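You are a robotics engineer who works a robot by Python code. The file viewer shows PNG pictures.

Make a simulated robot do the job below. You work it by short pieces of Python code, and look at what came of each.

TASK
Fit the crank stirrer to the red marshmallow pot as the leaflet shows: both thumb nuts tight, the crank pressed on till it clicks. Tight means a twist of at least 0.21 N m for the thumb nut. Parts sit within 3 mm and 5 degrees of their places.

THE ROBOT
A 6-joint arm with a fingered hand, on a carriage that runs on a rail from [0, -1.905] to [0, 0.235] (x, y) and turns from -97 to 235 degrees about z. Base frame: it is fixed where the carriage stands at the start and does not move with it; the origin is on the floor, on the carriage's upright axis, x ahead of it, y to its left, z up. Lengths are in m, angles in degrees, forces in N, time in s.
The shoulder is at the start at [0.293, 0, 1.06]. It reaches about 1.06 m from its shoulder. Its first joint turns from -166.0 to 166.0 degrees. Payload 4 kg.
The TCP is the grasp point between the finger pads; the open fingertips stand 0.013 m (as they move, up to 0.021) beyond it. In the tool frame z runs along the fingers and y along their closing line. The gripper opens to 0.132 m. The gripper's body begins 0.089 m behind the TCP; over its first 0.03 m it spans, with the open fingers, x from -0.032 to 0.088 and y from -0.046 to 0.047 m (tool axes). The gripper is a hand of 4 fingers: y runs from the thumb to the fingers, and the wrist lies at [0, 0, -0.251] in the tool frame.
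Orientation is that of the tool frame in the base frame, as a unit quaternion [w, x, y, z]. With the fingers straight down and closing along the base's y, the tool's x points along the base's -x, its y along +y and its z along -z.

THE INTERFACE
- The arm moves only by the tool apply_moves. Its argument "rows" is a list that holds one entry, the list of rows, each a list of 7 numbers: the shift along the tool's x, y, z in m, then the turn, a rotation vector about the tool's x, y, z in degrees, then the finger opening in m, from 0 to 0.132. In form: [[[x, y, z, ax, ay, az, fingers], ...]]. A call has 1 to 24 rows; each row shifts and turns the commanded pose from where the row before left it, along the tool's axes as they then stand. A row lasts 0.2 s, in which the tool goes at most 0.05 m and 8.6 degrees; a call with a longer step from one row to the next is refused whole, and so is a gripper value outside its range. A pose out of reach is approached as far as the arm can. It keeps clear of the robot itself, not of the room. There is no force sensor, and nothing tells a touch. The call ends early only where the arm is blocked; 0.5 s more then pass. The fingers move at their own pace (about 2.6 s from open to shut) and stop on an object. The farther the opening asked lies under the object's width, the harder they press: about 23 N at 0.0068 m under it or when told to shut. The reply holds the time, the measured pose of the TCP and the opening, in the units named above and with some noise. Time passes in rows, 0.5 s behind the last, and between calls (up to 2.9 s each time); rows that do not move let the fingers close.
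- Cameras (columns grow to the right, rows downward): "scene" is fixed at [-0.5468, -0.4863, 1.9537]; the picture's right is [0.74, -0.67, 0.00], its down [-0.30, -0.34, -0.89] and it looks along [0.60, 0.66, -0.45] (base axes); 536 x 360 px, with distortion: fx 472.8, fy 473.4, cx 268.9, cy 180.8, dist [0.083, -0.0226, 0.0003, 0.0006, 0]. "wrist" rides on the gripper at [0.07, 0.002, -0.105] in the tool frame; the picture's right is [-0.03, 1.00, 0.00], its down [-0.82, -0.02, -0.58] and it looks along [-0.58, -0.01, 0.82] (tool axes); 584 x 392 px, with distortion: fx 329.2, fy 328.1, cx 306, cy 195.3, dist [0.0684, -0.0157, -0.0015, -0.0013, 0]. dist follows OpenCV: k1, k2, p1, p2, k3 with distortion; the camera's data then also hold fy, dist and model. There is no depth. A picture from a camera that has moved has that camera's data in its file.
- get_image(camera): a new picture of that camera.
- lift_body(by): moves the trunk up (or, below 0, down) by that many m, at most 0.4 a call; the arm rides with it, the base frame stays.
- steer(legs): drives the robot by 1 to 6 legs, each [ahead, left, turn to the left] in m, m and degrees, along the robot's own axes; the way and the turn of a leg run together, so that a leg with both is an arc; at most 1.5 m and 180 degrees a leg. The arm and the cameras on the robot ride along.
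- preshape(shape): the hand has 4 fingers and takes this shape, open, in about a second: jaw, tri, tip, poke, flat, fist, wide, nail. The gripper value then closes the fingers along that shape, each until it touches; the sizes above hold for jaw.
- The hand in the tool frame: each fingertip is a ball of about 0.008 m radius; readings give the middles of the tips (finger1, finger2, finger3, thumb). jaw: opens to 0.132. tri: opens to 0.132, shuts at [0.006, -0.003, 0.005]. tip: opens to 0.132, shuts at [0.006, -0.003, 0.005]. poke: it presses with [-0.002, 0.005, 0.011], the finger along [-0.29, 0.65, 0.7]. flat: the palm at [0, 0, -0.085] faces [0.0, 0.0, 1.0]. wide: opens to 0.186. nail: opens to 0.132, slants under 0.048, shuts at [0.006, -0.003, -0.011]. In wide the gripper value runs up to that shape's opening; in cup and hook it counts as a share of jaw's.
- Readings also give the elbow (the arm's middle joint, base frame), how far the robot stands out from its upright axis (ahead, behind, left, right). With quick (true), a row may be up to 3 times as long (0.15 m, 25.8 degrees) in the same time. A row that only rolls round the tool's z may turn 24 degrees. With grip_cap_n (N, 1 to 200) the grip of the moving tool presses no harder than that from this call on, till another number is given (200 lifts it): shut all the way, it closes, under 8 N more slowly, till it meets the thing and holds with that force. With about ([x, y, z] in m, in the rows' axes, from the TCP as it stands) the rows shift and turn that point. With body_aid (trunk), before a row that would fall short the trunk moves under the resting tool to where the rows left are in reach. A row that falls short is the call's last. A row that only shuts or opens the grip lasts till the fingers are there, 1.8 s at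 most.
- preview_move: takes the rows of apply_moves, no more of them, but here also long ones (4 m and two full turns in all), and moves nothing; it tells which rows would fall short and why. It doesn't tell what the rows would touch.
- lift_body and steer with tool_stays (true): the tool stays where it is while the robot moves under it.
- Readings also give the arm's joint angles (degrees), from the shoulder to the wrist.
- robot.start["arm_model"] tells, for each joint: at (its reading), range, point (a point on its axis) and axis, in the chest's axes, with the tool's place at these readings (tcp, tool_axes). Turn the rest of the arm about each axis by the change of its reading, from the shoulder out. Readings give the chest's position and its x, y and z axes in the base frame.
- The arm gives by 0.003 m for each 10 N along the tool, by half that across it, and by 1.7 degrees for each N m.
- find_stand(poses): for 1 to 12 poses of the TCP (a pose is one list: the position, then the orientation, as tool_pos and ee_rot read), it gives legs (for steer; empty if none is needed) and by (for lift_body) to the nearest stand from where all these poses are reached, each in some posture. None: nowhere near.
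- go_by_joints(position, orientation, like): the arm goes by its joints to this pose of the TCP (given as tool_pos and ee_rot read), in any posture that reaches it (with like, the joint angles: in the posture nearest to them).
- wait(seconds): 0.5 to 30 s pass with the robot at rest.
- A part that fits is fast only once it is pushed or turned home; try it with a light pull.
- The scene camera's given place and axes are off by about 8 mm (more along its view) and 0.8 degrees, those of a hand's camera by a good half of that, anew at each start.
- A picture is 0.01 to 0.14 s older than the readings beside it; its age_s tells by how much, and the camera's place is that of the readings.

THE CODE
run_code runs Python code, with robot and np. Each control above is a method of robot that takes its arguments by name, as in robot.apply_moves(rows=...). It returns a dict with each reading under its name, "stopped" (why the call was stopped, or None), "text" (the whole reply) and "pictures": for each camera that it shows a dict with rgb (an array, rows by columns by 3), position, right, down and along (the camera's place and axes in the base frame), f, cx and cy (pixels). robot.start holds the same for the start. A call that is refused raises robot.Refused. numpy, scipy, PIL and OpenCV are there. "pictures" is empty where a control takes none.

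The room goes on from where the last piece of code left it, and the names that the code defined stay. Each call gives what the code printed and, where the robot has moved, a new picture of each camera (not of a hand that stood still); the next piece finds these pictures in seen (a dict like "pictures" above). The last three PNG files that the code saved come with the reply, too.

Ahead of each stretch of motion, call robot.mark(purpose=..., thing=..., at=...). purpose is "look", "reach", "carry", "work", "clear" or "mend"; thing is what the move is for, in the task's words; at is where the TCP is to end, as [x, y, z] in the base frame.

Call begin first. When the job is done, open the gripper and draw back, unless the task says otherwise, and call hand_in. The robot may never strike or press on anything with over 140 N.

Request:
begin()

```text
The code runs in /workdir/runs/start0.
t: 0.0
tool_pos: [0.0741, 0.3674, 1.1815]
ee_rot: [0.0, 0.0, 1.0, 0.0]
opening: 0.1319
shape: jaw
fingertips: [[0.0169, 0.0742, 0.0051], [-0.018, 0.0747, 0.0047], [-0.0186, -0.074, 0.0045], [0.0182, -0.0739, 0.0055]]
joint angles: [-120.8, 1.7, 0.0, 102.0, 0.0, 76.3, 30.8]
elbow: [0.268, 0.0436, 1.4829]
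trunk travel left (down, up): [-0.375, 0.253]
robot x, y, heading: [-0.0018, -0.0033, -0.1]
stands out: [0.397, 0.3, 0.465, 2.135]
chest position: [0.2923, 0.0004, 1.0583]
chest axes: [[1.0, 0.0, 0.0], [0.0, 1.0, 0.0], [0.0, 0.0, 1.0]]
at 0 s; pictures: scene, wrist
```

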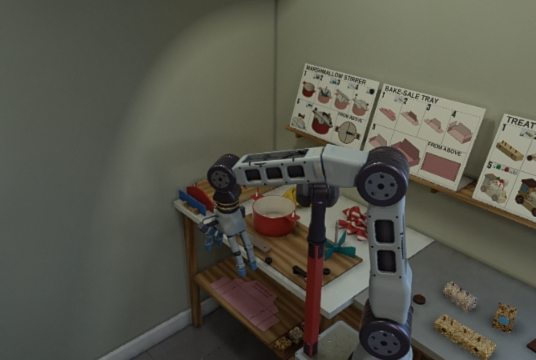

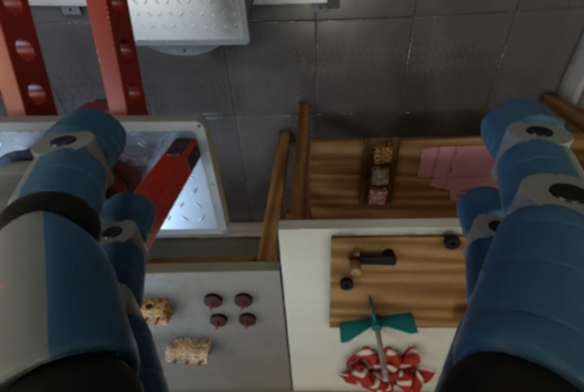

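```python
from PIL import Image
import cv2, json
print({k:v for k,v in robot.start.items() if k not in ('pictures','text')})
P=robot.start['pictures']
for c in P:
    print(c,{k:v for k,v in P[c].items() if k!='rgb'})
def up(im,box,s,name):
    a=im[box[1]:box[3],box[0]:box[2]]
    a=cv2.resize(a,None,fx=s,fy=s,interpolation=cv2.INTER_CUBIC)
    Image.fromarray(a).save(name)
up(P['scene']['rgb'],(280,55,400,165),8,'leaf.png')
up(P['scene']['rgb'],(160,160,400,340),5,'table.png')
up(P['wrist']['rgb'],(300,210,500,392),5,'w.png')
print([m for m in dir(robot) if not m.startswith('_')])
```

```text
{'stopped': None, 't': 0.0, 'tool_pos': [0.0741, 0.3674, 1.1815], 'ee_rot': [0.0, 0.0, 1.0, 0.0], 'opening': 0.1319, 'shape': 'jaw', 'fingertips': [[0.0169, 0.0742, 0.0051], [-0.018, 0.0747, 0.0047], [-0.0186, -0.074, 0.0045], [0.0182, -0.0739, 0.0055]], 'joint angles': [-120.8, 1.7, 0.0, 102.0, 0.0, 76.3, 30.8], 'elbow': [0.268, 0.0436, 1.4829], 'trunk travel left (down, up)': [-0.375, 0.253], 'robot x, y, heading': [-0.0018, -0.0033, -0.1], 'stands out': [0.397, 0.3, 0.465, 2.135], 'chest position': [0.2923, 0.0004, 1.0583], 'chest axes': [[1.0, 0.0, 0.0], [0.0, 1.0, 0.0], [0.0, 0.0, 1.0]], 'arm_model': {'at': [-120.84, 1.7, 0.0, 101.96, 0.0, 76.35, 30.84], 'range': [[-164.0, 164.0], [-84.0, 118.0], [0.0, 0.0], [2.0, 147.0], [-164.0, 164.0], [-115.0, 115.0], [-172.0, 172.0]], 'point': [[0.0, 0.0, -0.1625], [0.0, 0.0, 0.0], [-0.0019, 0.0032, 0.1271], [-0.027, 0.0452, 0.4226], [-0.0918, 0.1537, 0.4331], [-0.2191, 0.367, 0.3727], [-0.2191, 0.367, 0.3027]], 'axis': [[0.0, 0.0, -1.0], [-0.8586, -0.5127, 0.0], [0.0, 0.0, 0.0], [-0.8586, -0.5127, 0.0], [-0.4982, 0.8343, -0.2362], [-0.8586, -0.5127, 0.0], [0.0001, -0.0001, -1.0]], 'slides': [False, False, False, False, False, False, False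], 'tcp': [-0.2191, 0.367, 0.1214], 'tool_axes': [[-1.0, 0.0, -0.0001], [0.0, 1.0, -0.0001], [0.0001, -0.0001, -1.0]]}}
scene {'position': array([-0.5468, -0.4863,  1.9537]), 'right': array([ 0.742 , -0.6704,  0.    ]), 'down': array([-0.3037, -0.3361, -0.8915]), 'along': array([ 0.5977,  0.6615, -0.453 ]), 'f': 472.8, 'cx': 268.9, 'cy': 180.8, 'fy': 473.4, 'dist': array([ 0.083 , -0.0226,  0.0003,  0.0006,  0.    ]), 'model': 'radial', 'age_s': 0.109}
wrist {'position': array([0.0036, 0.3669, 1.2863]), 'right': array([2.390e-02, 9.997e-01, 1.000e-04]), 'down': array([ 0.8164, -0.0196,  0.5772]), 'along': array([ 0.577 , -0.0137, -0.8167]), 'f': 329.2, 'cx': 306.0, 'cy': 195.3, 'fy': 328.1, 'dist': array([ 0.0684, -0.0157, -0.0015, -0.0013,  0.    ]), 'model': 'radial', 'age_s': 0.12}
['Refused', 'start']
at 0 s; pictures: leaf.png, table.png, w.png
```

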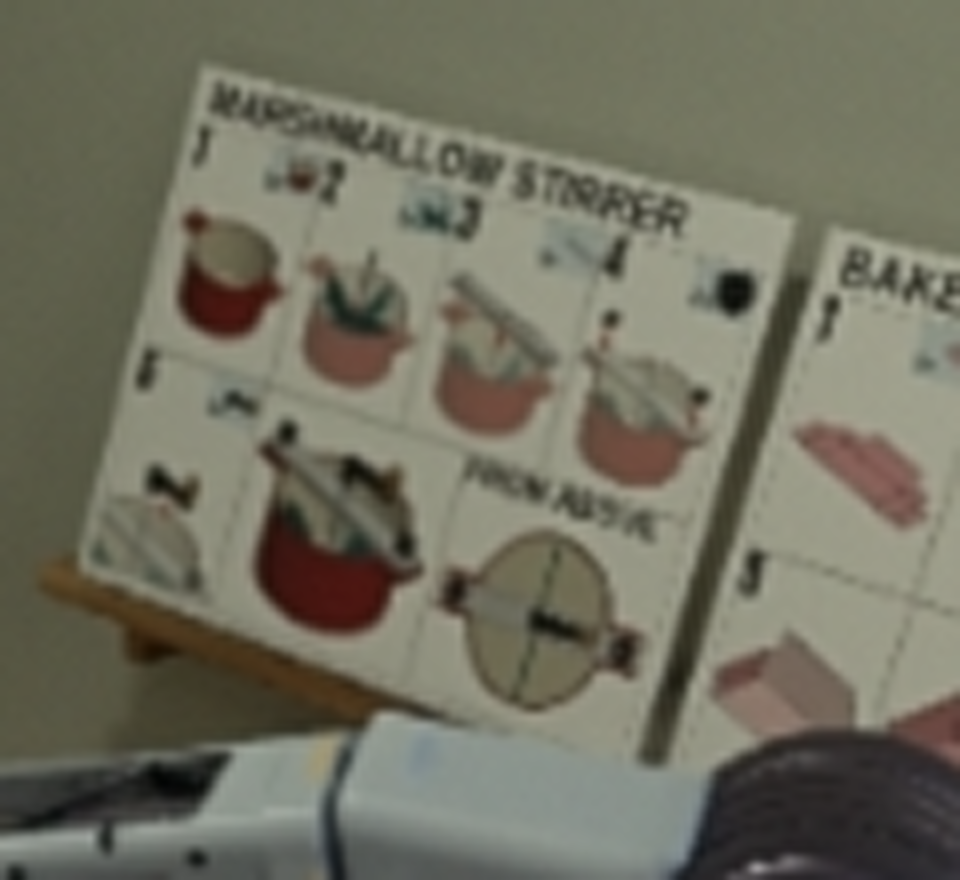

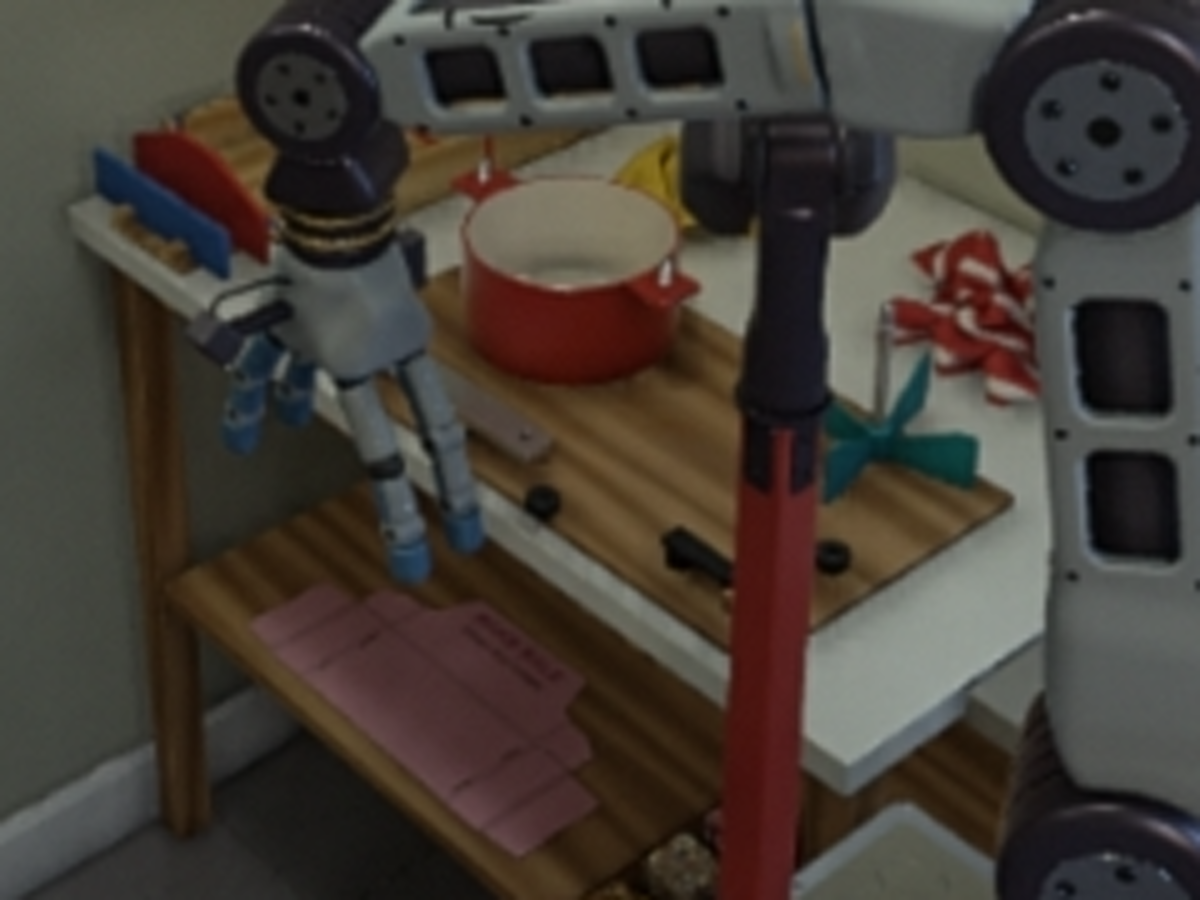

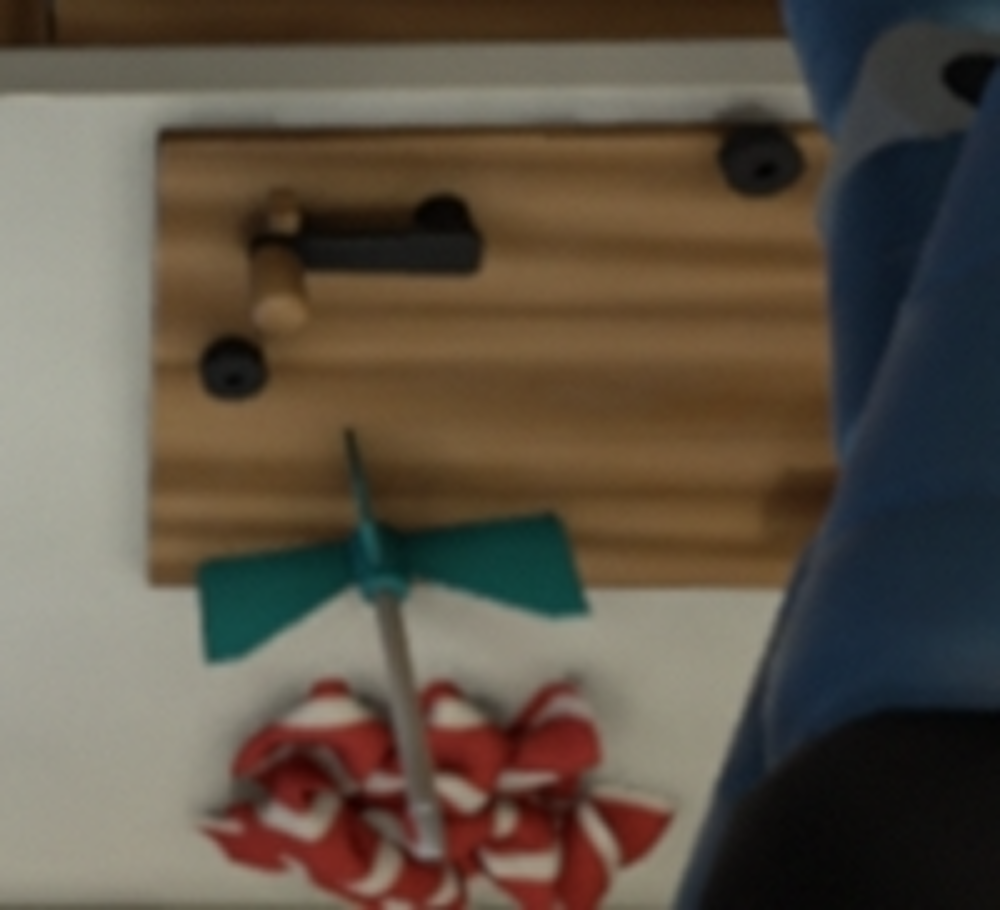

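```python
from scipy.spatial.transform import Rotation as Rot
np.set_printoptions(precision=4,suppress=True,linewidth=160)
def K(c): return np.array([[c['f'],0,c['cx']],[0,c.get('fy',c['f']),c['cy']],[0,0,1.]])
def Rc(c): return np.array([c['right'],c['down'],c['along']]).T
def ray(c,uv):
    n=cv2.undistortPoints(np.array([[uv]],float),K(c),np.array(c['dist'],float))[0,0]
    d=Rc(c)@np.array([n[0],n[1],1.]); return np.array(c['position'],float),d/np.linalg.norm(d)
def proj(c,p):
    p=np.atleast_2d(np.array(p,float)); q=(p-np.array(c['position']))@Rc(c)
    u,_=cv2.projectPoints(q.reshape(-1,1,3),np.zeros(3),np.zeros(3),K(c),np.array(c['dist'],float))
    return u.reshape(-1,2)
def tri(obs):
    A=np.zeros((3,3));b=np.zeros(3)
    for c,uv in obs:
        o,d=ray(c,uv);M=np.eye(3)-np.outer(d,d);A+=M;b+=M@o
    p=np.linalg.solve(A,b)
    return p,[np.round(proj(c,p)[0]-uv,1) for c,uv in obs]
def onz(c,uv,z):
    o,d=ray(c,uv);return o+d*(z-o[2])/d[2]
def avg(cam,n=8):
    L=[robot.get_image(camera=cam)['pictures'][cam] for i in range(n)]
    c=dict(L[-1]); c['rgb']=np.clip(np.mean([l['rgb'].astype(float) for l in L],0)+.5,0,255).astype(np.uint8)
    for k in ('position','right','down','along'): c[k]=np.mean([l[k] for l in L],0)
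    return c
S0=avg('scene',12);W0=avg('wrist',6)
print(W0['position'],W0['along'])
def o2(x,y): return (160+(x+.5)/5-.5,160+(y+.5)/5-.5)
def o3(x,y): return (300+(x+.5)/5-.5,210+(y+.5)/5-.5)
for n,a,b in [('nutA',(541,501),(762,158)),('nutB',(833,556),(233,367)),('shaft',(886,303),(430,855)),('boardcorner',(1013,497),(150,583)),('hubtop',(680,540),(455,250))]:
    print(n,tri([(S0,o2(*a)),(W0,o3(*b))]))
print('table corner',tri([(S0,o2(846,768)),(W0,(280,228))]))
def gam(im,g=0.7): return (255*(im/255.)**g).astype(np.uint8)
up(gam(S0['rgb']),(0,0,536,360),2.5,'a.png')
up(gam(S0['rgb']),(285,60,385,160),10,'b.png')
up(gam(W0['rgb']),(0,0,584,392),2.2,'c.png')
```

```text
[0.0036 0.3669 1.2863] [ 0.577  -0.0137 -0.8167]
nutA (array([0.4475, 0.6297, 0.8382]), [array([-1.6,  3. ]), array([1.2, 7. ])])
nutB (array([0.5789, 0.4422, 0.8245]), [array([-1.1,  3.3]), array([1.4, 6.2])])
shaft (array([0.7266, 0.52  , 0.9515]), [array([0.2, 3.1]), array([3.5, 6.4])])
boardcorner (array([0.7636, 0.412 , 0.8049]), [array([-0.5,  3.2]), array([1.6, 5.3])])
hubtop (array([0.4951, 0.5234, 0.837 ]), [array([-1.3,  3. ]), array([1.3, 6.3])])
table corner (array([0.4376, 0.3056, 0.8008]), [array([-1.7,  2.7]), array([0. , 5.5])])
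at 0 s; pictures: a.png, b.png, c.png
```

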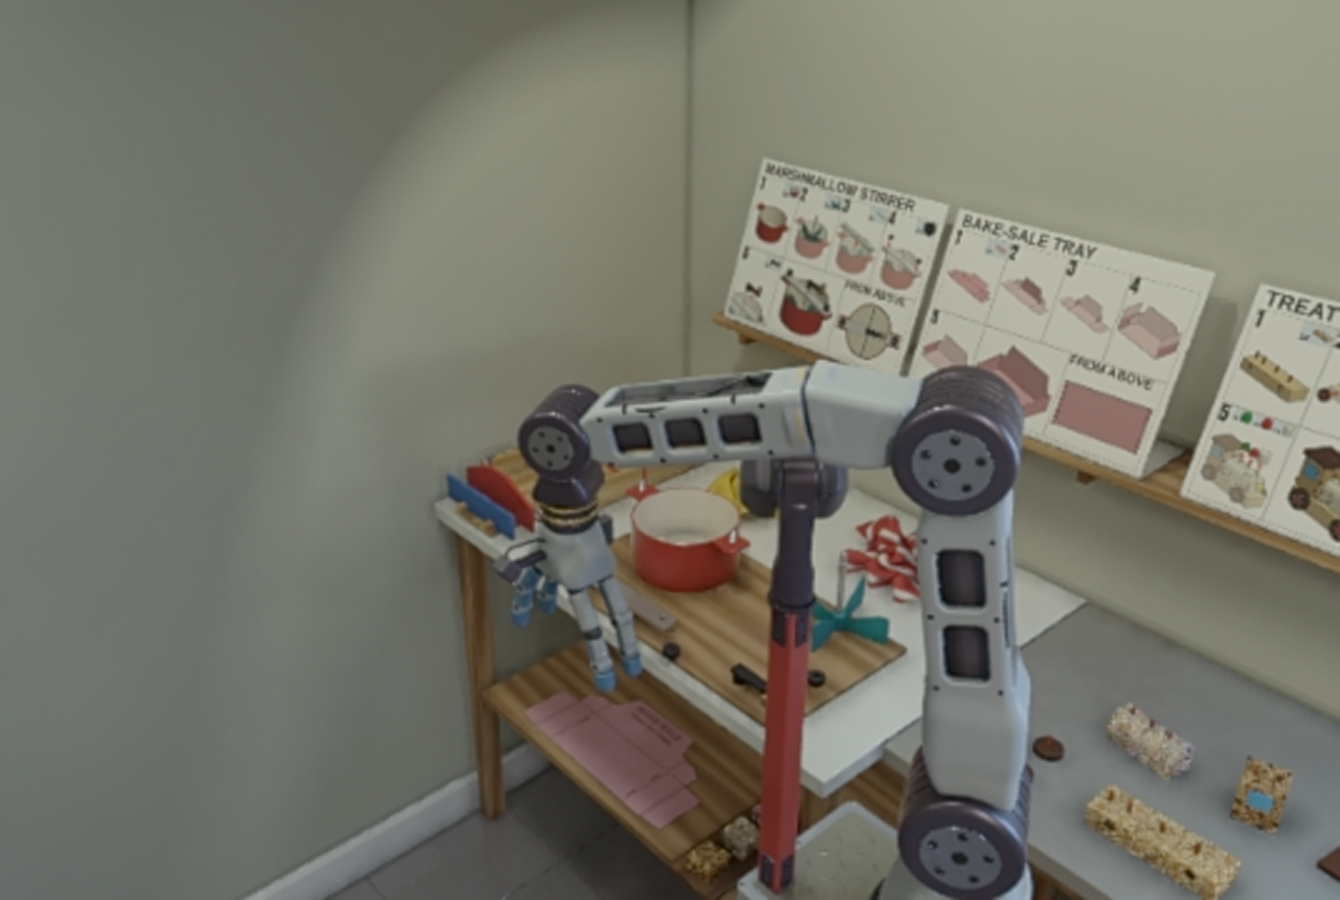

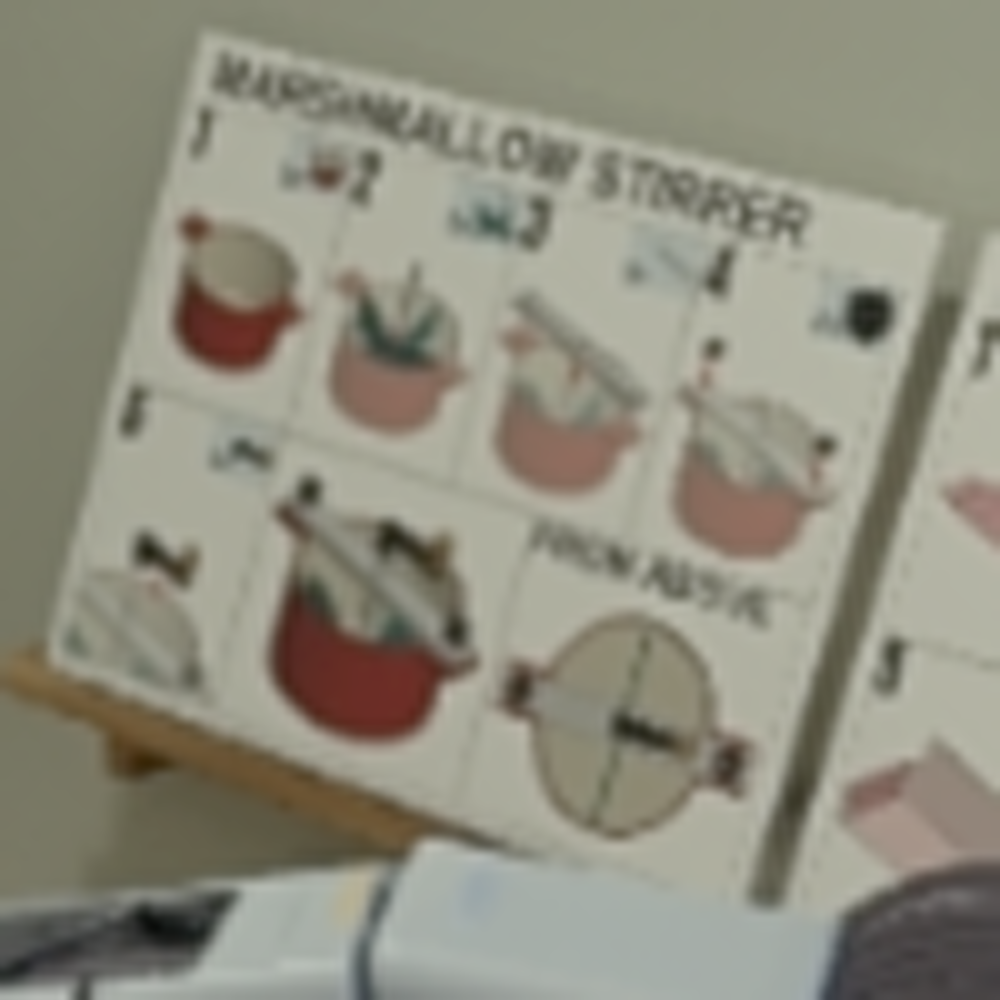

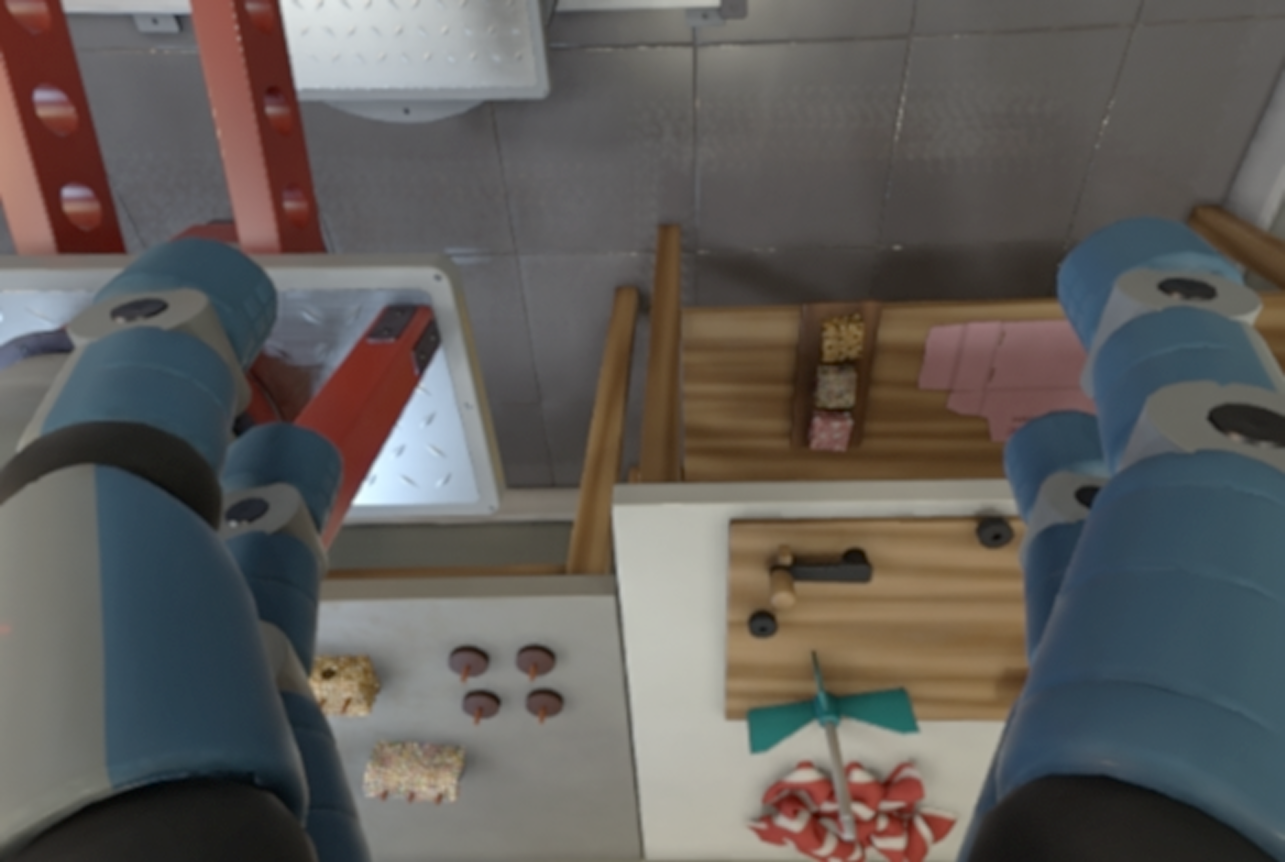

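```python
for i in range(3):
    r=robot.get_image(camera='wrist'); print({k:v for k,v in r.items() if k not in('pictures',)}); print(r['pictures']['wrist']['position'],r['pictures']['wrist']['right'])
for n,uv,z in [('pot rim c',(570,232),0.92),('stud far',(486,178),0.92),('stud near',(665,285),0.92),('bridge end',(526,435),0.82),('nutA',(541,501),.825),('nutB',(833,556),.825),('shaft',(886,303),.95),('hub',(880,440),.84)]:
    print(n,onz(S0,o2(*uv),z))
# robot points in the scene picture
tp=np.array([0.0739,0.367,1.1814]);R0=np.diag([-1,1,-1.])
tips=[tp+R0@np.array(t) for t in robot.start['fingertips']]
print(proj(S0,tips)); print([o2(*p) for p in [(240,435),(410,565),(465,533),(297,408)]])
print(proj(S0,[[0.268,0.0436,1.4829],[0.0739,0.367,1.4327],[0.293,0,1.06]]))
q=[0,0,1,0]
print(robot.find_stand(poses=[[0.72,0.52,0.93]+q,[0.45,0.63,0.82]+q,[0.58,0.44,0.82]+q,[0.62,0.99,0.95]+q,[0.62,0.86,1.1]+q,[0.62,0.72,0.95]+q]))
```

```text
{'stopped': None, 'text': 'taken', 'taken': ''}
[0.0036 0.3669 1.2863] [0.0239 0.9997 0.0001]
{'stopped': None, 'text': 'taken', 'taken': ''}
[0.0036 0.3669 1.2863] [0.0239 0.9997 0.0001]
{'stopped': None, 'text': 'taken', 'taken': ''}
[0.0036 0.3669 1.2863] [0.0239 0.9997 0.0001]
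pot rim c [0.6696 0.8294 0.92  ]
stud far [0.6793 0.9529 0.92  ]
stud near [0.6688 0.7106 0.92  ]
bridge end [0.5327 0.7338 0.82  ]
nutA [0.4768 0.6531 0.825 ]
nutB [0.5964 0.4523 0.825 ]
shaft [0.7459 0.5375 0.95  ]
hub [0.7228 0.5151 0.84  ]
[[206.7808 251.667 ]
 [216.7767 246.5989]
 [250.6599 270.6653]
 [239.7542 276.9473]]
[(207.6, 246.6), (241.6, 272.6), (252.6, 266.2), (219.0, 241.2)]
[[381.6505 178.166 ]
 [223.8756 176.4223]
 [384.7416 328.4246]]
{'stopped': None, 'text': 'legs: [[0.0001, 0.2379, 0.0], [0.0, 0.0, 30.0]]\nby: 0.0', 'legs': [[0.0001, 0.2379, 0.0], [0.0, 0.0, 30.0]], 'by': 0.0, 'pictures': {}}
at 0 s; pictures: scene, wrist
```

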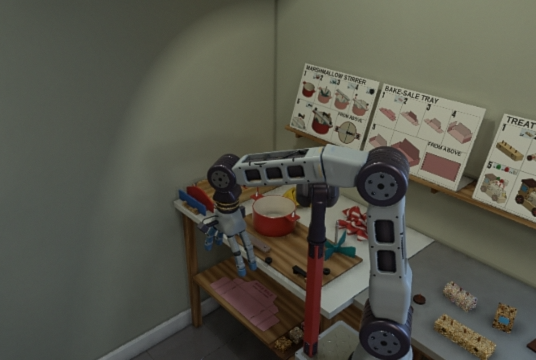

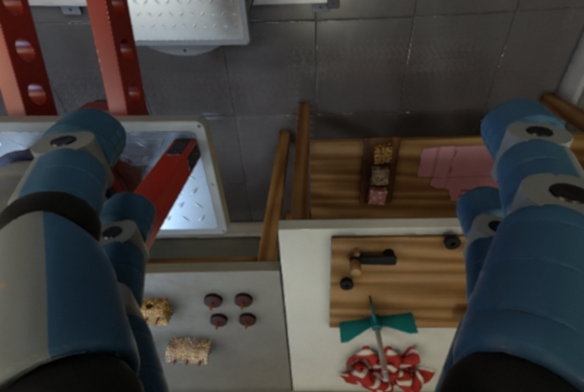

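```python
def rotcam(c,rv):
    c=dict(c);R=Rc(c)@Rot.from_rotvec(rv).as_matrix()
    c['right'],c['down'],c['along']=R.T;return c
SRV=np.array([-4.6/473,-1.7/473,0])
S0c=rotcam(S0,SRV);print(proj(S0c,tips))
print('tips wrist',proj(W0,tips))
for n,a,b in [('nutA',(541,501),(762,158)),('nutB',(833,556),(233,367)),('shaft',(886,303),(430,855)),('boardcorner',(1013,497),(150,583)),('hubtop',(680,540),(455,250))]:
    print(n,tri([(S0c,o2(*a)),(W0,o3(*b))]))
print('table corner',tri([(S0c,o2(846,768)),(W0,(280,228))]))
print('mast base',tri([(S0c,(310,355)),(W0,(183,145))]))
print('plat corner',tri([(S0c,(341,322)),(W0,(227,232))]))
for z in (1.2,1.3,1.4): print(onz(S0c,(318,186),z))
for n,uv,z in [('pot rim c',(570,232),0.92),('stud far',(486,178),0.92),('stud near',(665,285),0.92),('bridge end',(526,435),0.82),('nutA',(541,501),.825),('nutB',(833,556),.825),('shaft',(886,303),.95),('hub',(880,440),.84)]:
    print(n,onz(S0c,o2(*uv),z))
im=cv2.resize(gam(W0['rgb']),None,fx=2.5,fy=2.5,interpolation=cv2.INTER_CUBIC)
for t in tips:
    u=proj(W0,t)[0];d=np.linalg.norm(t-W0['position']);z=(t-W0['position'])@W0['along']
    cv2.circle(im,tuple(((u+.5)*2.5).astype(int)),int(2.5*329*0.008/z),(255,255,0),1)
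Image.fromarray(im).save('a.png')
```

```text
[[208.6176 246.8992]
 [218.5801 241.8584]
 [252.4021 265.8506]
 [241.5287 272.0928]]
tips wrist [[518.9823 135.037 ]
 [490.6238 212.7801]
 [136.1149 220.8254]
 [103.7268 140.2929]]
nutA (array([0.4486, 0.6339, 0.8231]), [array([-0.4,  0.8]), array([0.4, 1.7])])
nutB (array([0.5733, 0.4407, 0.817 ]), [array([-0.3,  0.9]), array([0.4, 1.6])])
shaft (array([0.7075, 0.513 , 0.9518]), [array([0.1, 0.9]), array([1. , 1.8])])
boardcorner (array([0.753 , 0.4091, 0.8006]), [array([-0.1,  0.7]), array([0.4, 1.2])])
hubtop (array([0.4919, 0.5233, 0.8271]), [array([-0.3,  0.7]), array([0.3, 1.5])])
table corner (array([0.4366, 0.3049, 0.7891]), [array([-0.4,  0.6]), array([0. , 1.2])])
mast base (array([0.216 , 0.1852, 0.8532]), [array([ 0.1, -0.1]), array([ 0.1, -0.4])])
plat corner (array([0.3936, 0.217 , 0.8431]), [array([ 0., -0.]), array([ 0. , -0.1])])
[0.5175 0.4528 1.2   ]
[0.3763 0.3282 1.3   ]
[0.2351 0.2036 1.4   ]
pot rim c [0.6374 0.8051 0.92  ]
stud far [0.6456 0.9255 0.92  ]
stud near [0.6378 0.6892 0.92  ]
bridge end [0.5053 0.7136 0.82  ]
nutA [0.4513 0.6347 0.825 ]
nutB [0.5703 0.4371 0.825 ]
shaft [0.7145 0.5192 0.95  ]
hub [0.6932 0.4982 0.84  ]
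at 0 s; pictures: a.png
```

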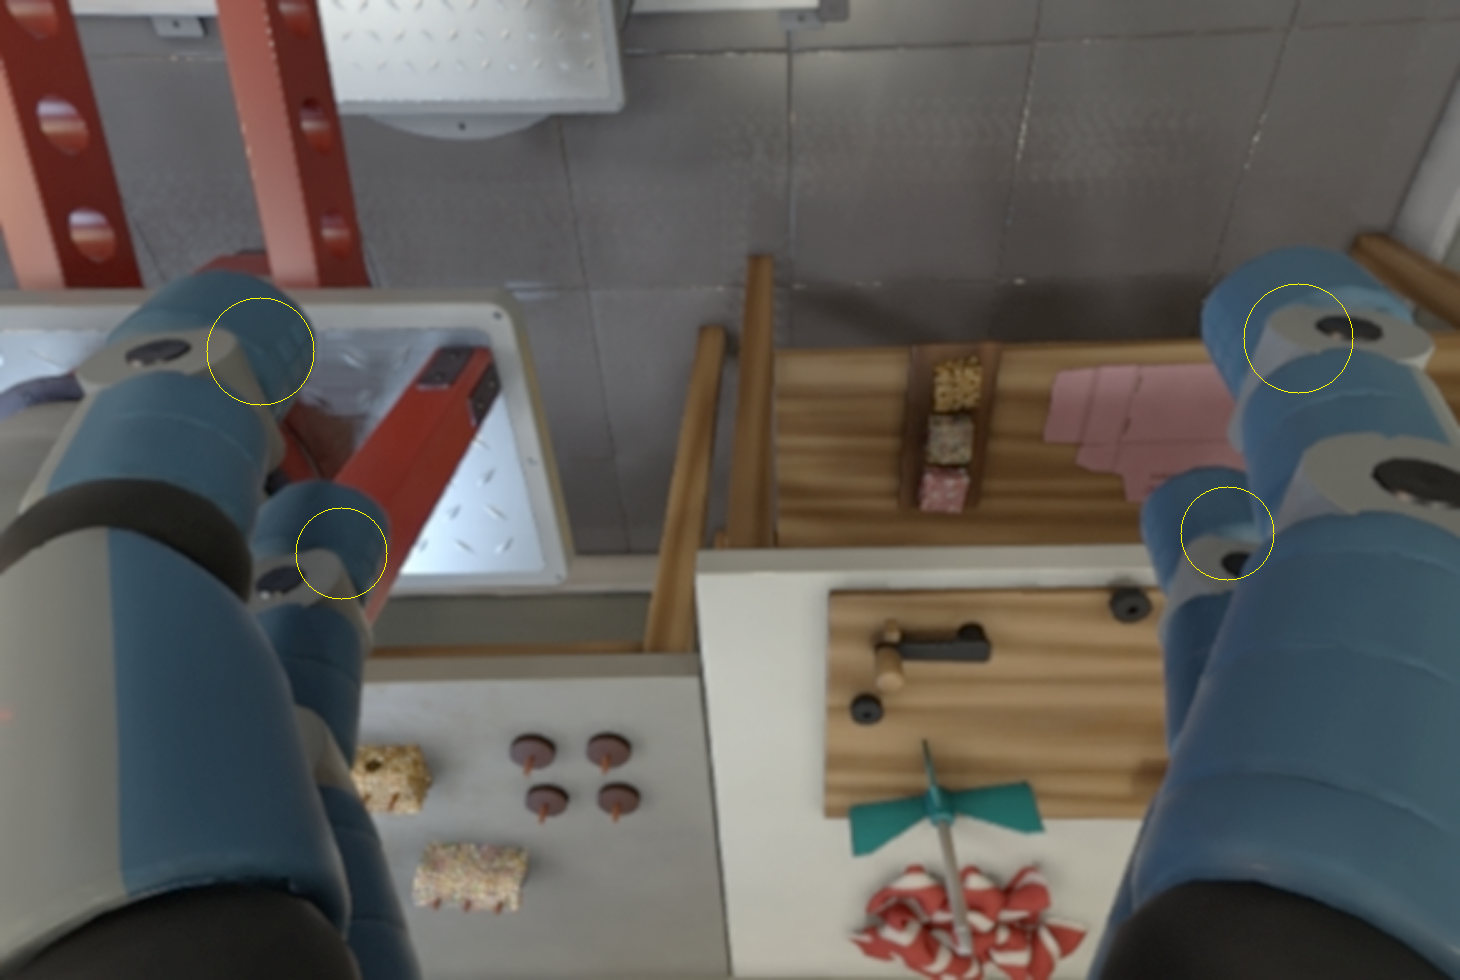

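```python
for uv in [(306,63),(379,82),(290,127),(362,150)]:
    o,d=ray(S0c,uv);print([o+d*(x-o[0])/d[0] for x in (1.0,1.1)])
robot.mark(purpose='reach',thing='stirrer paddle',at=[0.70,0.51,0.93])
r=robot.steer(legs=[[0.0414,0.2355,20.0]])
print(r['text'])
```

```text
[array([1.    , 0.9894, 1.4381]), array([1.1   , 1.0848, 1.4048])]
[array([1.    , 0.592 , 1.4338]), array([1.1   , 0.6617, 1.4002])]
[array([1.    , 1.0825, 1.108 ]), array([1.1   , 1.1839, 1.0533])]
[array([1.    , 0.6395, 1.1284]), array([1.1   , 0.7123, 1.0751])]
t: 1.9
tool_pos: [-0.0536, 0.608, 1.1813]
ee_rot: [0.0, -0.172, 0.985, 0.001]
opening: 0.1319
shape: jaw
fingertips: [[0.0169, 0.0742, 0.0051], [-0.018, 0.0747, 0.0047], [-0.0186, -0.074, 0.0045], [0.0182, -0.0739, 0.0055]]
joint angles: [-120.8, 1.7, 0.0, 101.9, 0.0, 76.4, 30.8]
elbow: [0.2339, 0.3693, 1.4838]
trunk travel left (down, up): [-0.375, 0.253]
robot x, y, heading: [-0.003, 0.2395, 19.7]
stands out: [0.397, 0.926, 0.45, 2.276]
chest position: [0.2766, 0.3366, 1.0594]
chest axes: [[0.9411, 0.3382, 0.0], [-0.3382, 0.9411, 0.0001], [0.0, -0.0001, 1.0]]
at 2 s; pictures: scene, wrist
```

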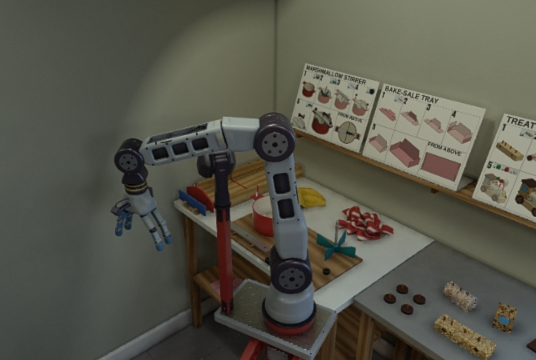

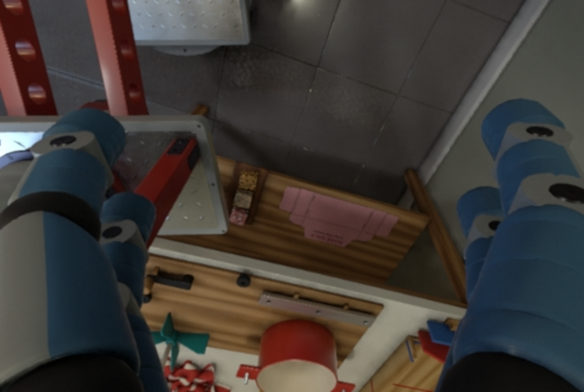

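```python
S1=avg('scene',8);W1=avg('wrist',6)
def q2R(q): return Rot.from_quat([q[1],q[2],q[3],q[0]]).as_matrix()
def R2q(R): q=Rot.from_matrix(R).as_quat(); return [q[3],q[0],q[1],q[2]]
def Rz(a): return Rot.from_euler('z',a,degrees=True).as_matrix()
def Ry(a): return Rot.from_euler('y',a,degrees=True).as_matrix()
def Rx(a): return Rot.from_euler('x',a,degrees=True).as_matrix()
def ori(yaw=0,tilt=0): return Rz(yaw)@Ry(-tilt)@R0   # tilt>0: fingers point ahead
# camera offset (given data) from the start
Rt0=np.array(robot.start['arm_model']['tool_axes']).T
CAMR=Rt0.T@Rc(W0); CAMP=Rt0.T@(W0['position']-np.array([0.0739,0.367,1.1814]))
def toolpose(c):
    R=Rc(c)@CAMR.T; R=Rot.from_matrix(R).as_matrix()
    return np.array(c['position'])-R@CAMP,R
print(CAMP,CAMR,toolpose(W1),r['tool_pos'])
LOG=[]
class St: pass
st=St(); st.p,st.R=toolpose(W1); st.g=0.132
def mkrows(way,p=None,R=None,g=None,step=0.04,ang=7.5):
    # way: list of (pos,R,grip[,step]); straight pieces
    p=st.p.copy() if p is None else p; R=st.R.copy() if R is None else R; g=st.g if g is None else g
    rows=[]
    for w in way:
        p1=np.array(w[0],float) if w[0] is not None else p;R1=w[1] if w[1] is not None else R;g1=w[2] if w[2] is not None else g
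        s=w[3] if len(w)>3 else step
        rv=Rot.from_matrix(R.T@R1).as_rotvec()
        n=int(max(1,np.ceil(np.linalg.norm(p1-p)/s-1e-6),np.ceil(np.degrees(np.linalg.norm(rv))/ang-1e-6)))
        d=(p1-p)/n
        for i in range(n):
            rows.append([*(R.T@d),*np.degrees(rv/n),g1]); p=p+d; R=R@Rot.from_rotvec(rv/n).as_matrix()
        g=g1
    return [[float(x) for x in r] for r in rows],p,R,g
def yawof(R): return np.degrees(np.arctan2(-R[1,0],-R[0,0]))
def report(r):
    c=r['pictures'].get('wrist') or robot.get_image(camera='wrist')['pictures']['wrist']
    p,R=toolpose(c); LOG.append((r,p,R,st.p.copy(),st.R.copy()))
    e=np.degrees(Rot.from_matrix(R@st.R.T).as_rotvec())
    print('t',r['t'],'stop',r['stopped'],'pos',p,'yaw %.2f'%yawof(R),'err mm',np.round((p-st.p)*1000,2),'err deg',np.round(e,2),'open',r['opening'],'J',r['joint angles'])
    return p,R
def dorows(rows,**kw):
    for i in range(0,len(rows),24):
        ch=rows[i:i+24]
        r=robot.apply_moves(rows=[ch],**kw)
        for x in ch:
            st.p=st.p+st.R@np.array(x[:3]); st.R=st.R@Rot.from_rotvec(np.radians(x[3:6])).as_matrix(); st.g=x[6]
        st.r=r
        report(r)
        if r['stopped']: print(r['text']); break
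    return r
def go(way,step=0.04,ang=7.5,**kw):
    return dorows(mkrows(way,step=step,ang=ang)[0],**kw)
def prev(way,step=0.04,ang=7.5):
    rows=mkrows(way,step=step,ang=ang)[0];print(len(rows),robot.preview_move(rows=[rows[:24]])['text'])
def spline(pts,Rs,n):
    from scipy.interpolate import CubicSpline
    from scipy.spatial.transform import Slerp
    pts=np.array(pts,float);s=np.r_[0,np.cumsum(np.linalg.norm(np.diff(pts,axis=0),axis=1))]
    cs=CubicSpline(s,pts,bc_type='natural');sl=Slerp(s,Rot.from_matrix(Rs))
    t=np.linspace(0,s[-1],n+1)[1:]
    return [(cs(x),sl(min(x,s[-1])).as_matrix()) for x in t]
way=[(p,R,0.132,0.05) for p,R in spline([st.p,[0.2,0.80,1.24],[0.52,0.82,1.27]],[st.R,ori(15,10),ori(3,30)],16)]
prev(way,ang=8.5)
up(gam(W1['rgb']),(130,250,430,392),4,'a.png')
up(gam(S1['rgb']),(160,110,420,360),4,'b.png')
```

```text
[ 0.0703 -0.0001 -0.1049] [[-0.0239 -0.8165 -0.5769]
 [ 0.9997 -0.0197 -0.0136]
 [-0.0002 -0.5771  0.8168]] (array([-0.0542,  0.6077,  1.1818]), array([[-0.9418, -0.3362,  0.0011],
       [-0.3362,  0.9418, -0.0004],
       [-0.0009, -0.0007, -1.    ]])) [-0.0536, 0.608, 1.1813]
16 every row is in reach
fingertips at the last pose, as now bent (base frame): [[0.503, 0.894, 1.256], [0.534, 0.896, 1.273], [0.542, 0.748, 1.274], [0.511, 0.746, 1.256]]
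at 2 s; pictures: scene, wrist, a.png, b.png
```

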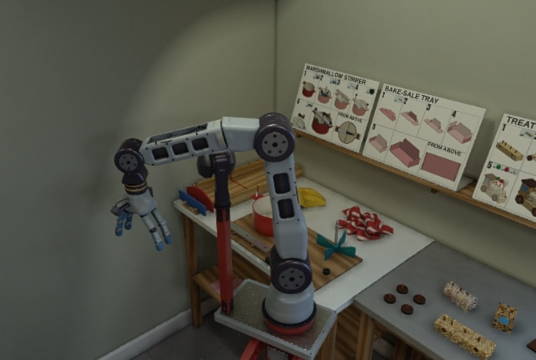

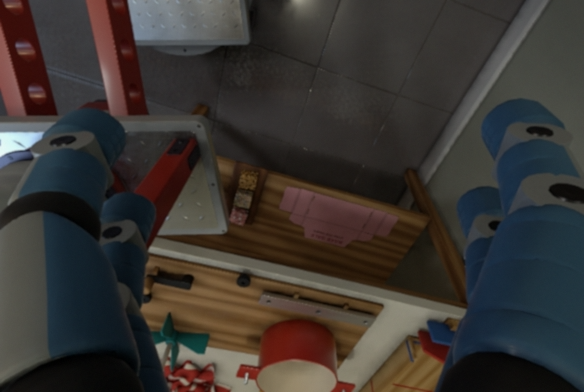

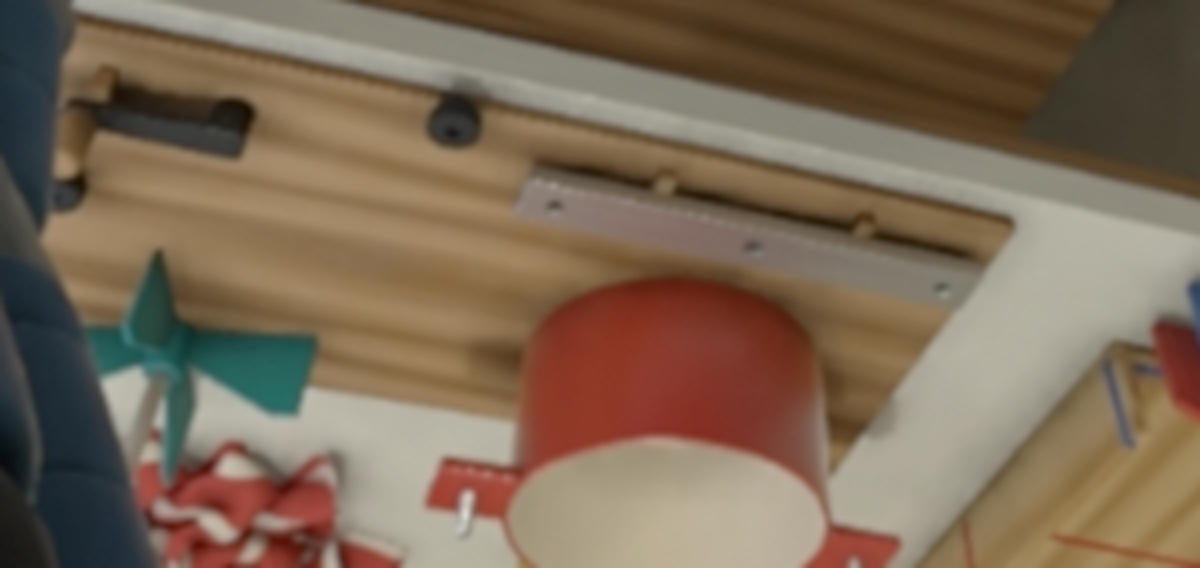

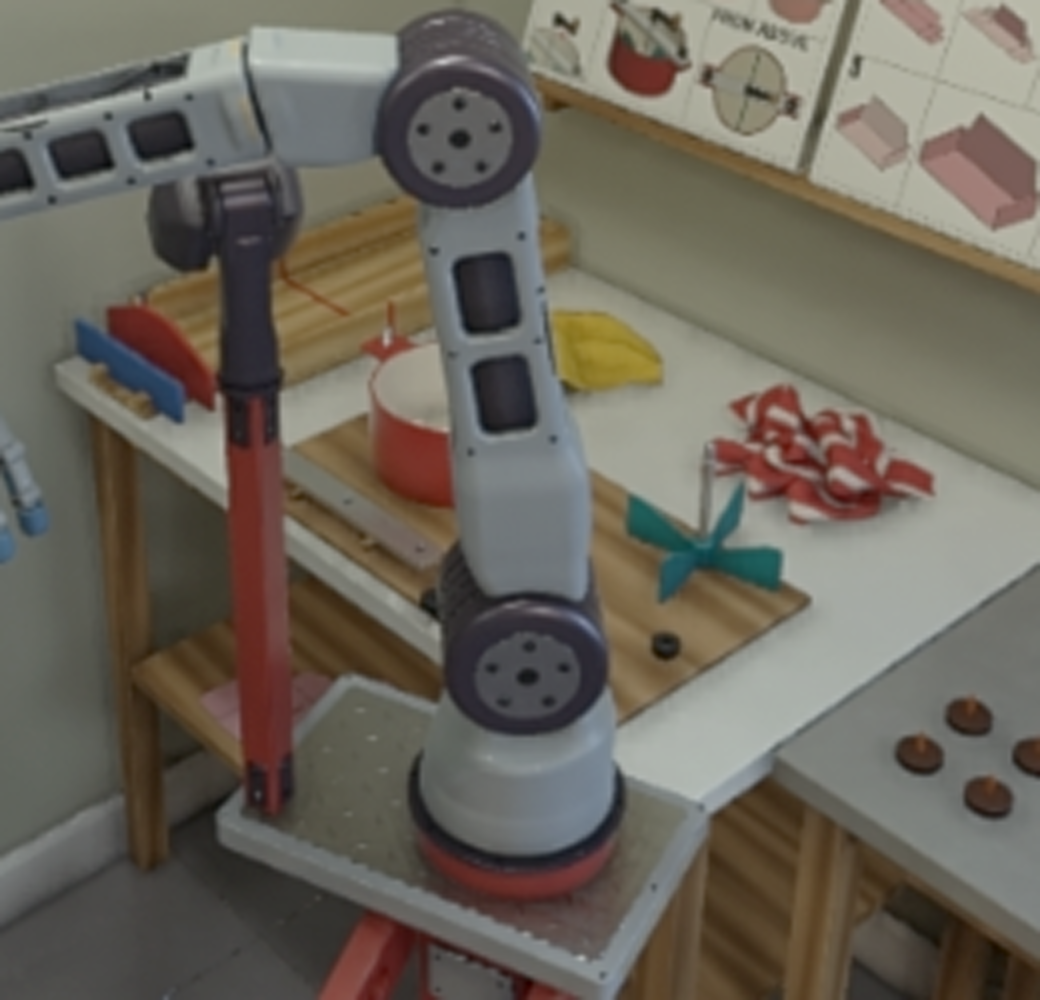

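```python
way=[(p,R,0.132,0.05) for p,R in spline([st.p,[0.15,0.76,1.28],[0.56,0.82,1.28]],[st.R,ori(15,8),ori(3,35)],17)]
rows=mkrows(way,ang=8.5)[0]
t=robot.preview_move(rows=[rows])['text'];print(len(rows),t)
if 'every row is in reach' in t:
    robot.mark(purpose='look',thing='leaflet',at=[0.56,0.82,1.28])
    r=dorows(rows);print(r['text'])
    W2=avg('wrist',10);S2=avg('scene',8)
    up(gam(W2['rgb'][::-1,::-1],0.9),(130,0,430,220),4.5,'a.png')
```

```text
17 every row is in reach
fingertips at the last pose, as now bent (base frame): [[0.544, 0.894, 1.265], [0.573, 0.896, 1.286], [0.581, 0.748, 1.286], [0.552, 0.746, 1.265]]
t 6.0 stop None pos [0.5578 0.8207 1.2799] yaw 2.92 err mm [-2.16  0.72 -0.08] err deg [ 0.04  0.18 -0.04] open 0.1319 J [-53.8, 10.6, 0.0, 82.8, -33.6, 76.2, -14.3]
t: 6.0
tool_pos: [0.5599, 0.8192, 1.2791]
ee_rot: [0.299, -0.025, 0.954, 0.007]
opening: 0.1319
shape: jaw
fingertips: [[0.0169, 0.0742, 0.0051], [-0.018, 0.0747, 0.0047], [-0.0186, -0.074, 0.0045], [0.0182, -0.0739, 0.0055]]
joint angles: [-53.8, 10.6, 0.0, 82.8, -33.6, 76.2, -14.3]
elbow: [0.3084, 0.4469, 1.4718]
joints allow a turn about the tool's z of: [180.0, -150.0]
trunk travel left (down, up): [-0.375, 0.253]
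robot x, y, heading: [-0.0004, 0.2354, 20.1]
stands out: [0.774, 0.927, 0.458, 2.277]
chest position: [0.2759, 0.3372, 1.0593]
chest axes: [[0.9409, 0.3386, 0.0], [-0.3386, 0.9409, 0.0], [0.0, 0.0, 1.0]]
at 6 s; pictures: scene, wrist, a.png
```

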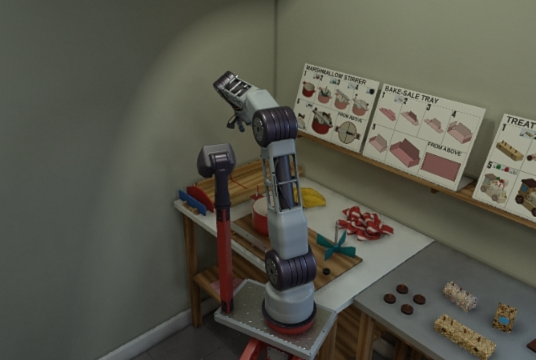

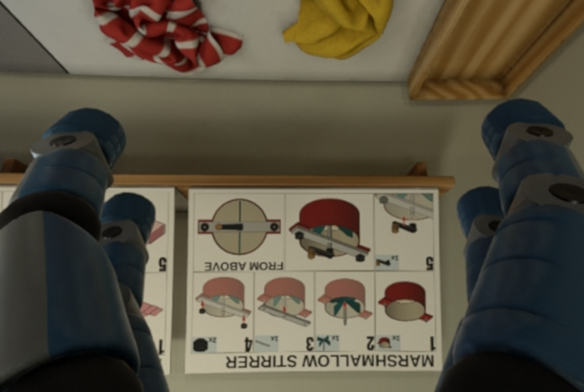

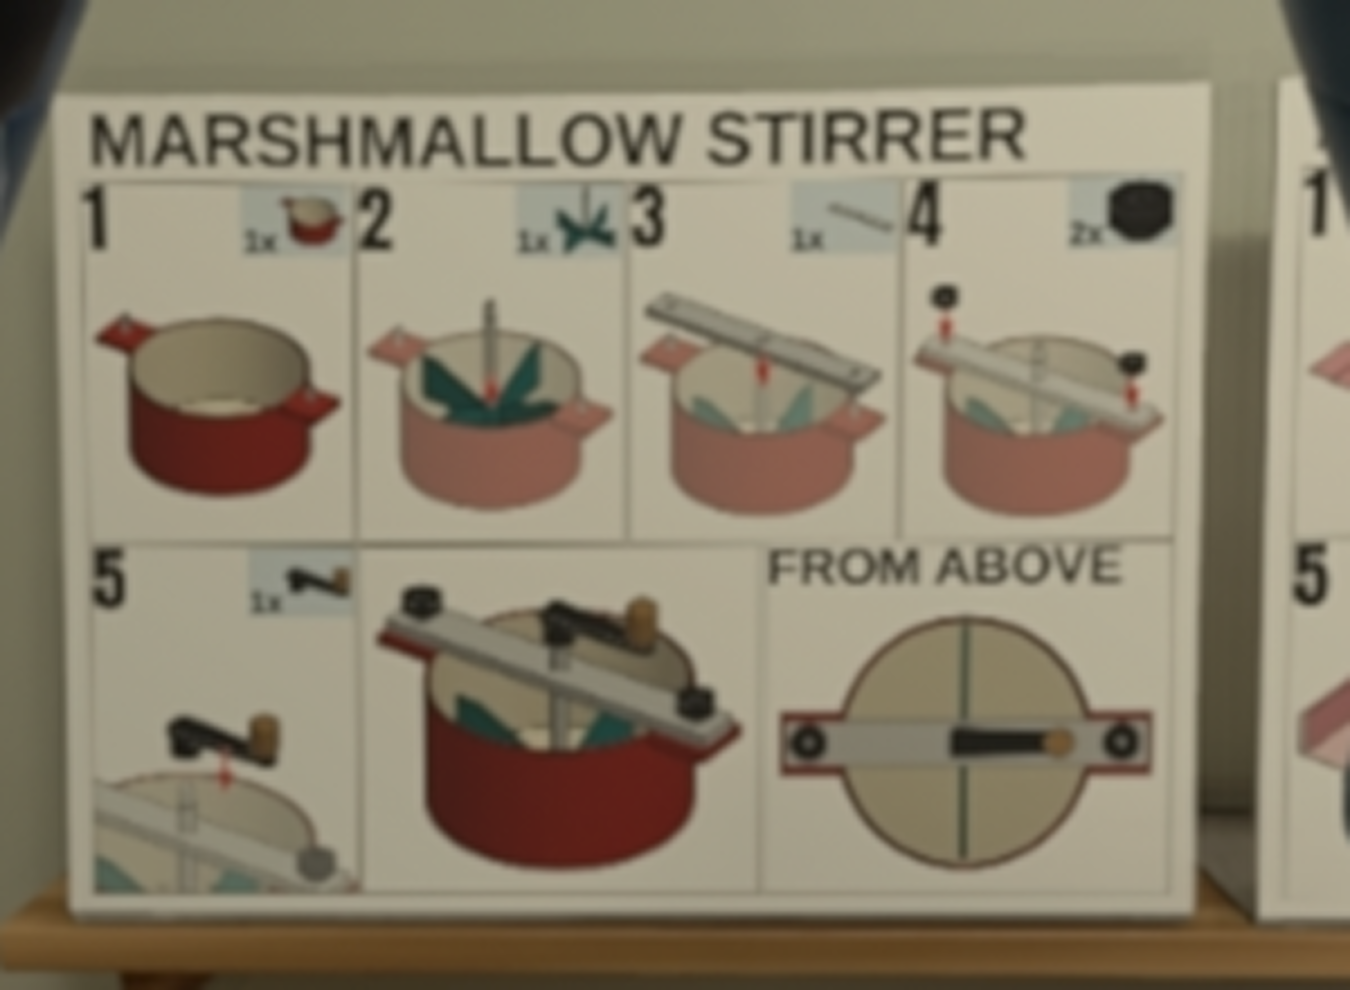

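```python
VIEWS={'W0':W0,'W1':W1,'W2':W2}
robot.mark(purpose='reach',thing='stirrer paddle',at=[0.70,0.51,0.93])
r=go([([0.52,0.76,1.10],ori(0,0),None)])
print(r['tool_pos'],r['ee_rot'],st.p)
W3=avg('wrist',8);S3=avg('scene',6)
up(gam(W3['rgb'],0.8),(0,0,584,392),2.5,'a.png')
```

```text
t 8.2 stop None pos [0.5207 0.7604 1.0996] yaw -0.06 err mm [ 0.72  0.4  -0.39] err deg [ 0.19  0.15 -0.06] open 0.1319 J [-40.0, 12.1, 0.0, 101.7, 0.3, 66.1, -30.4]
[0.5209, 0.7597, 1.1005] [-0.002, -0.001, 1.0, 0.002] [0.52 0.76 1.1 ]
at 8 s; pictures: scene, wrist, a.png
```

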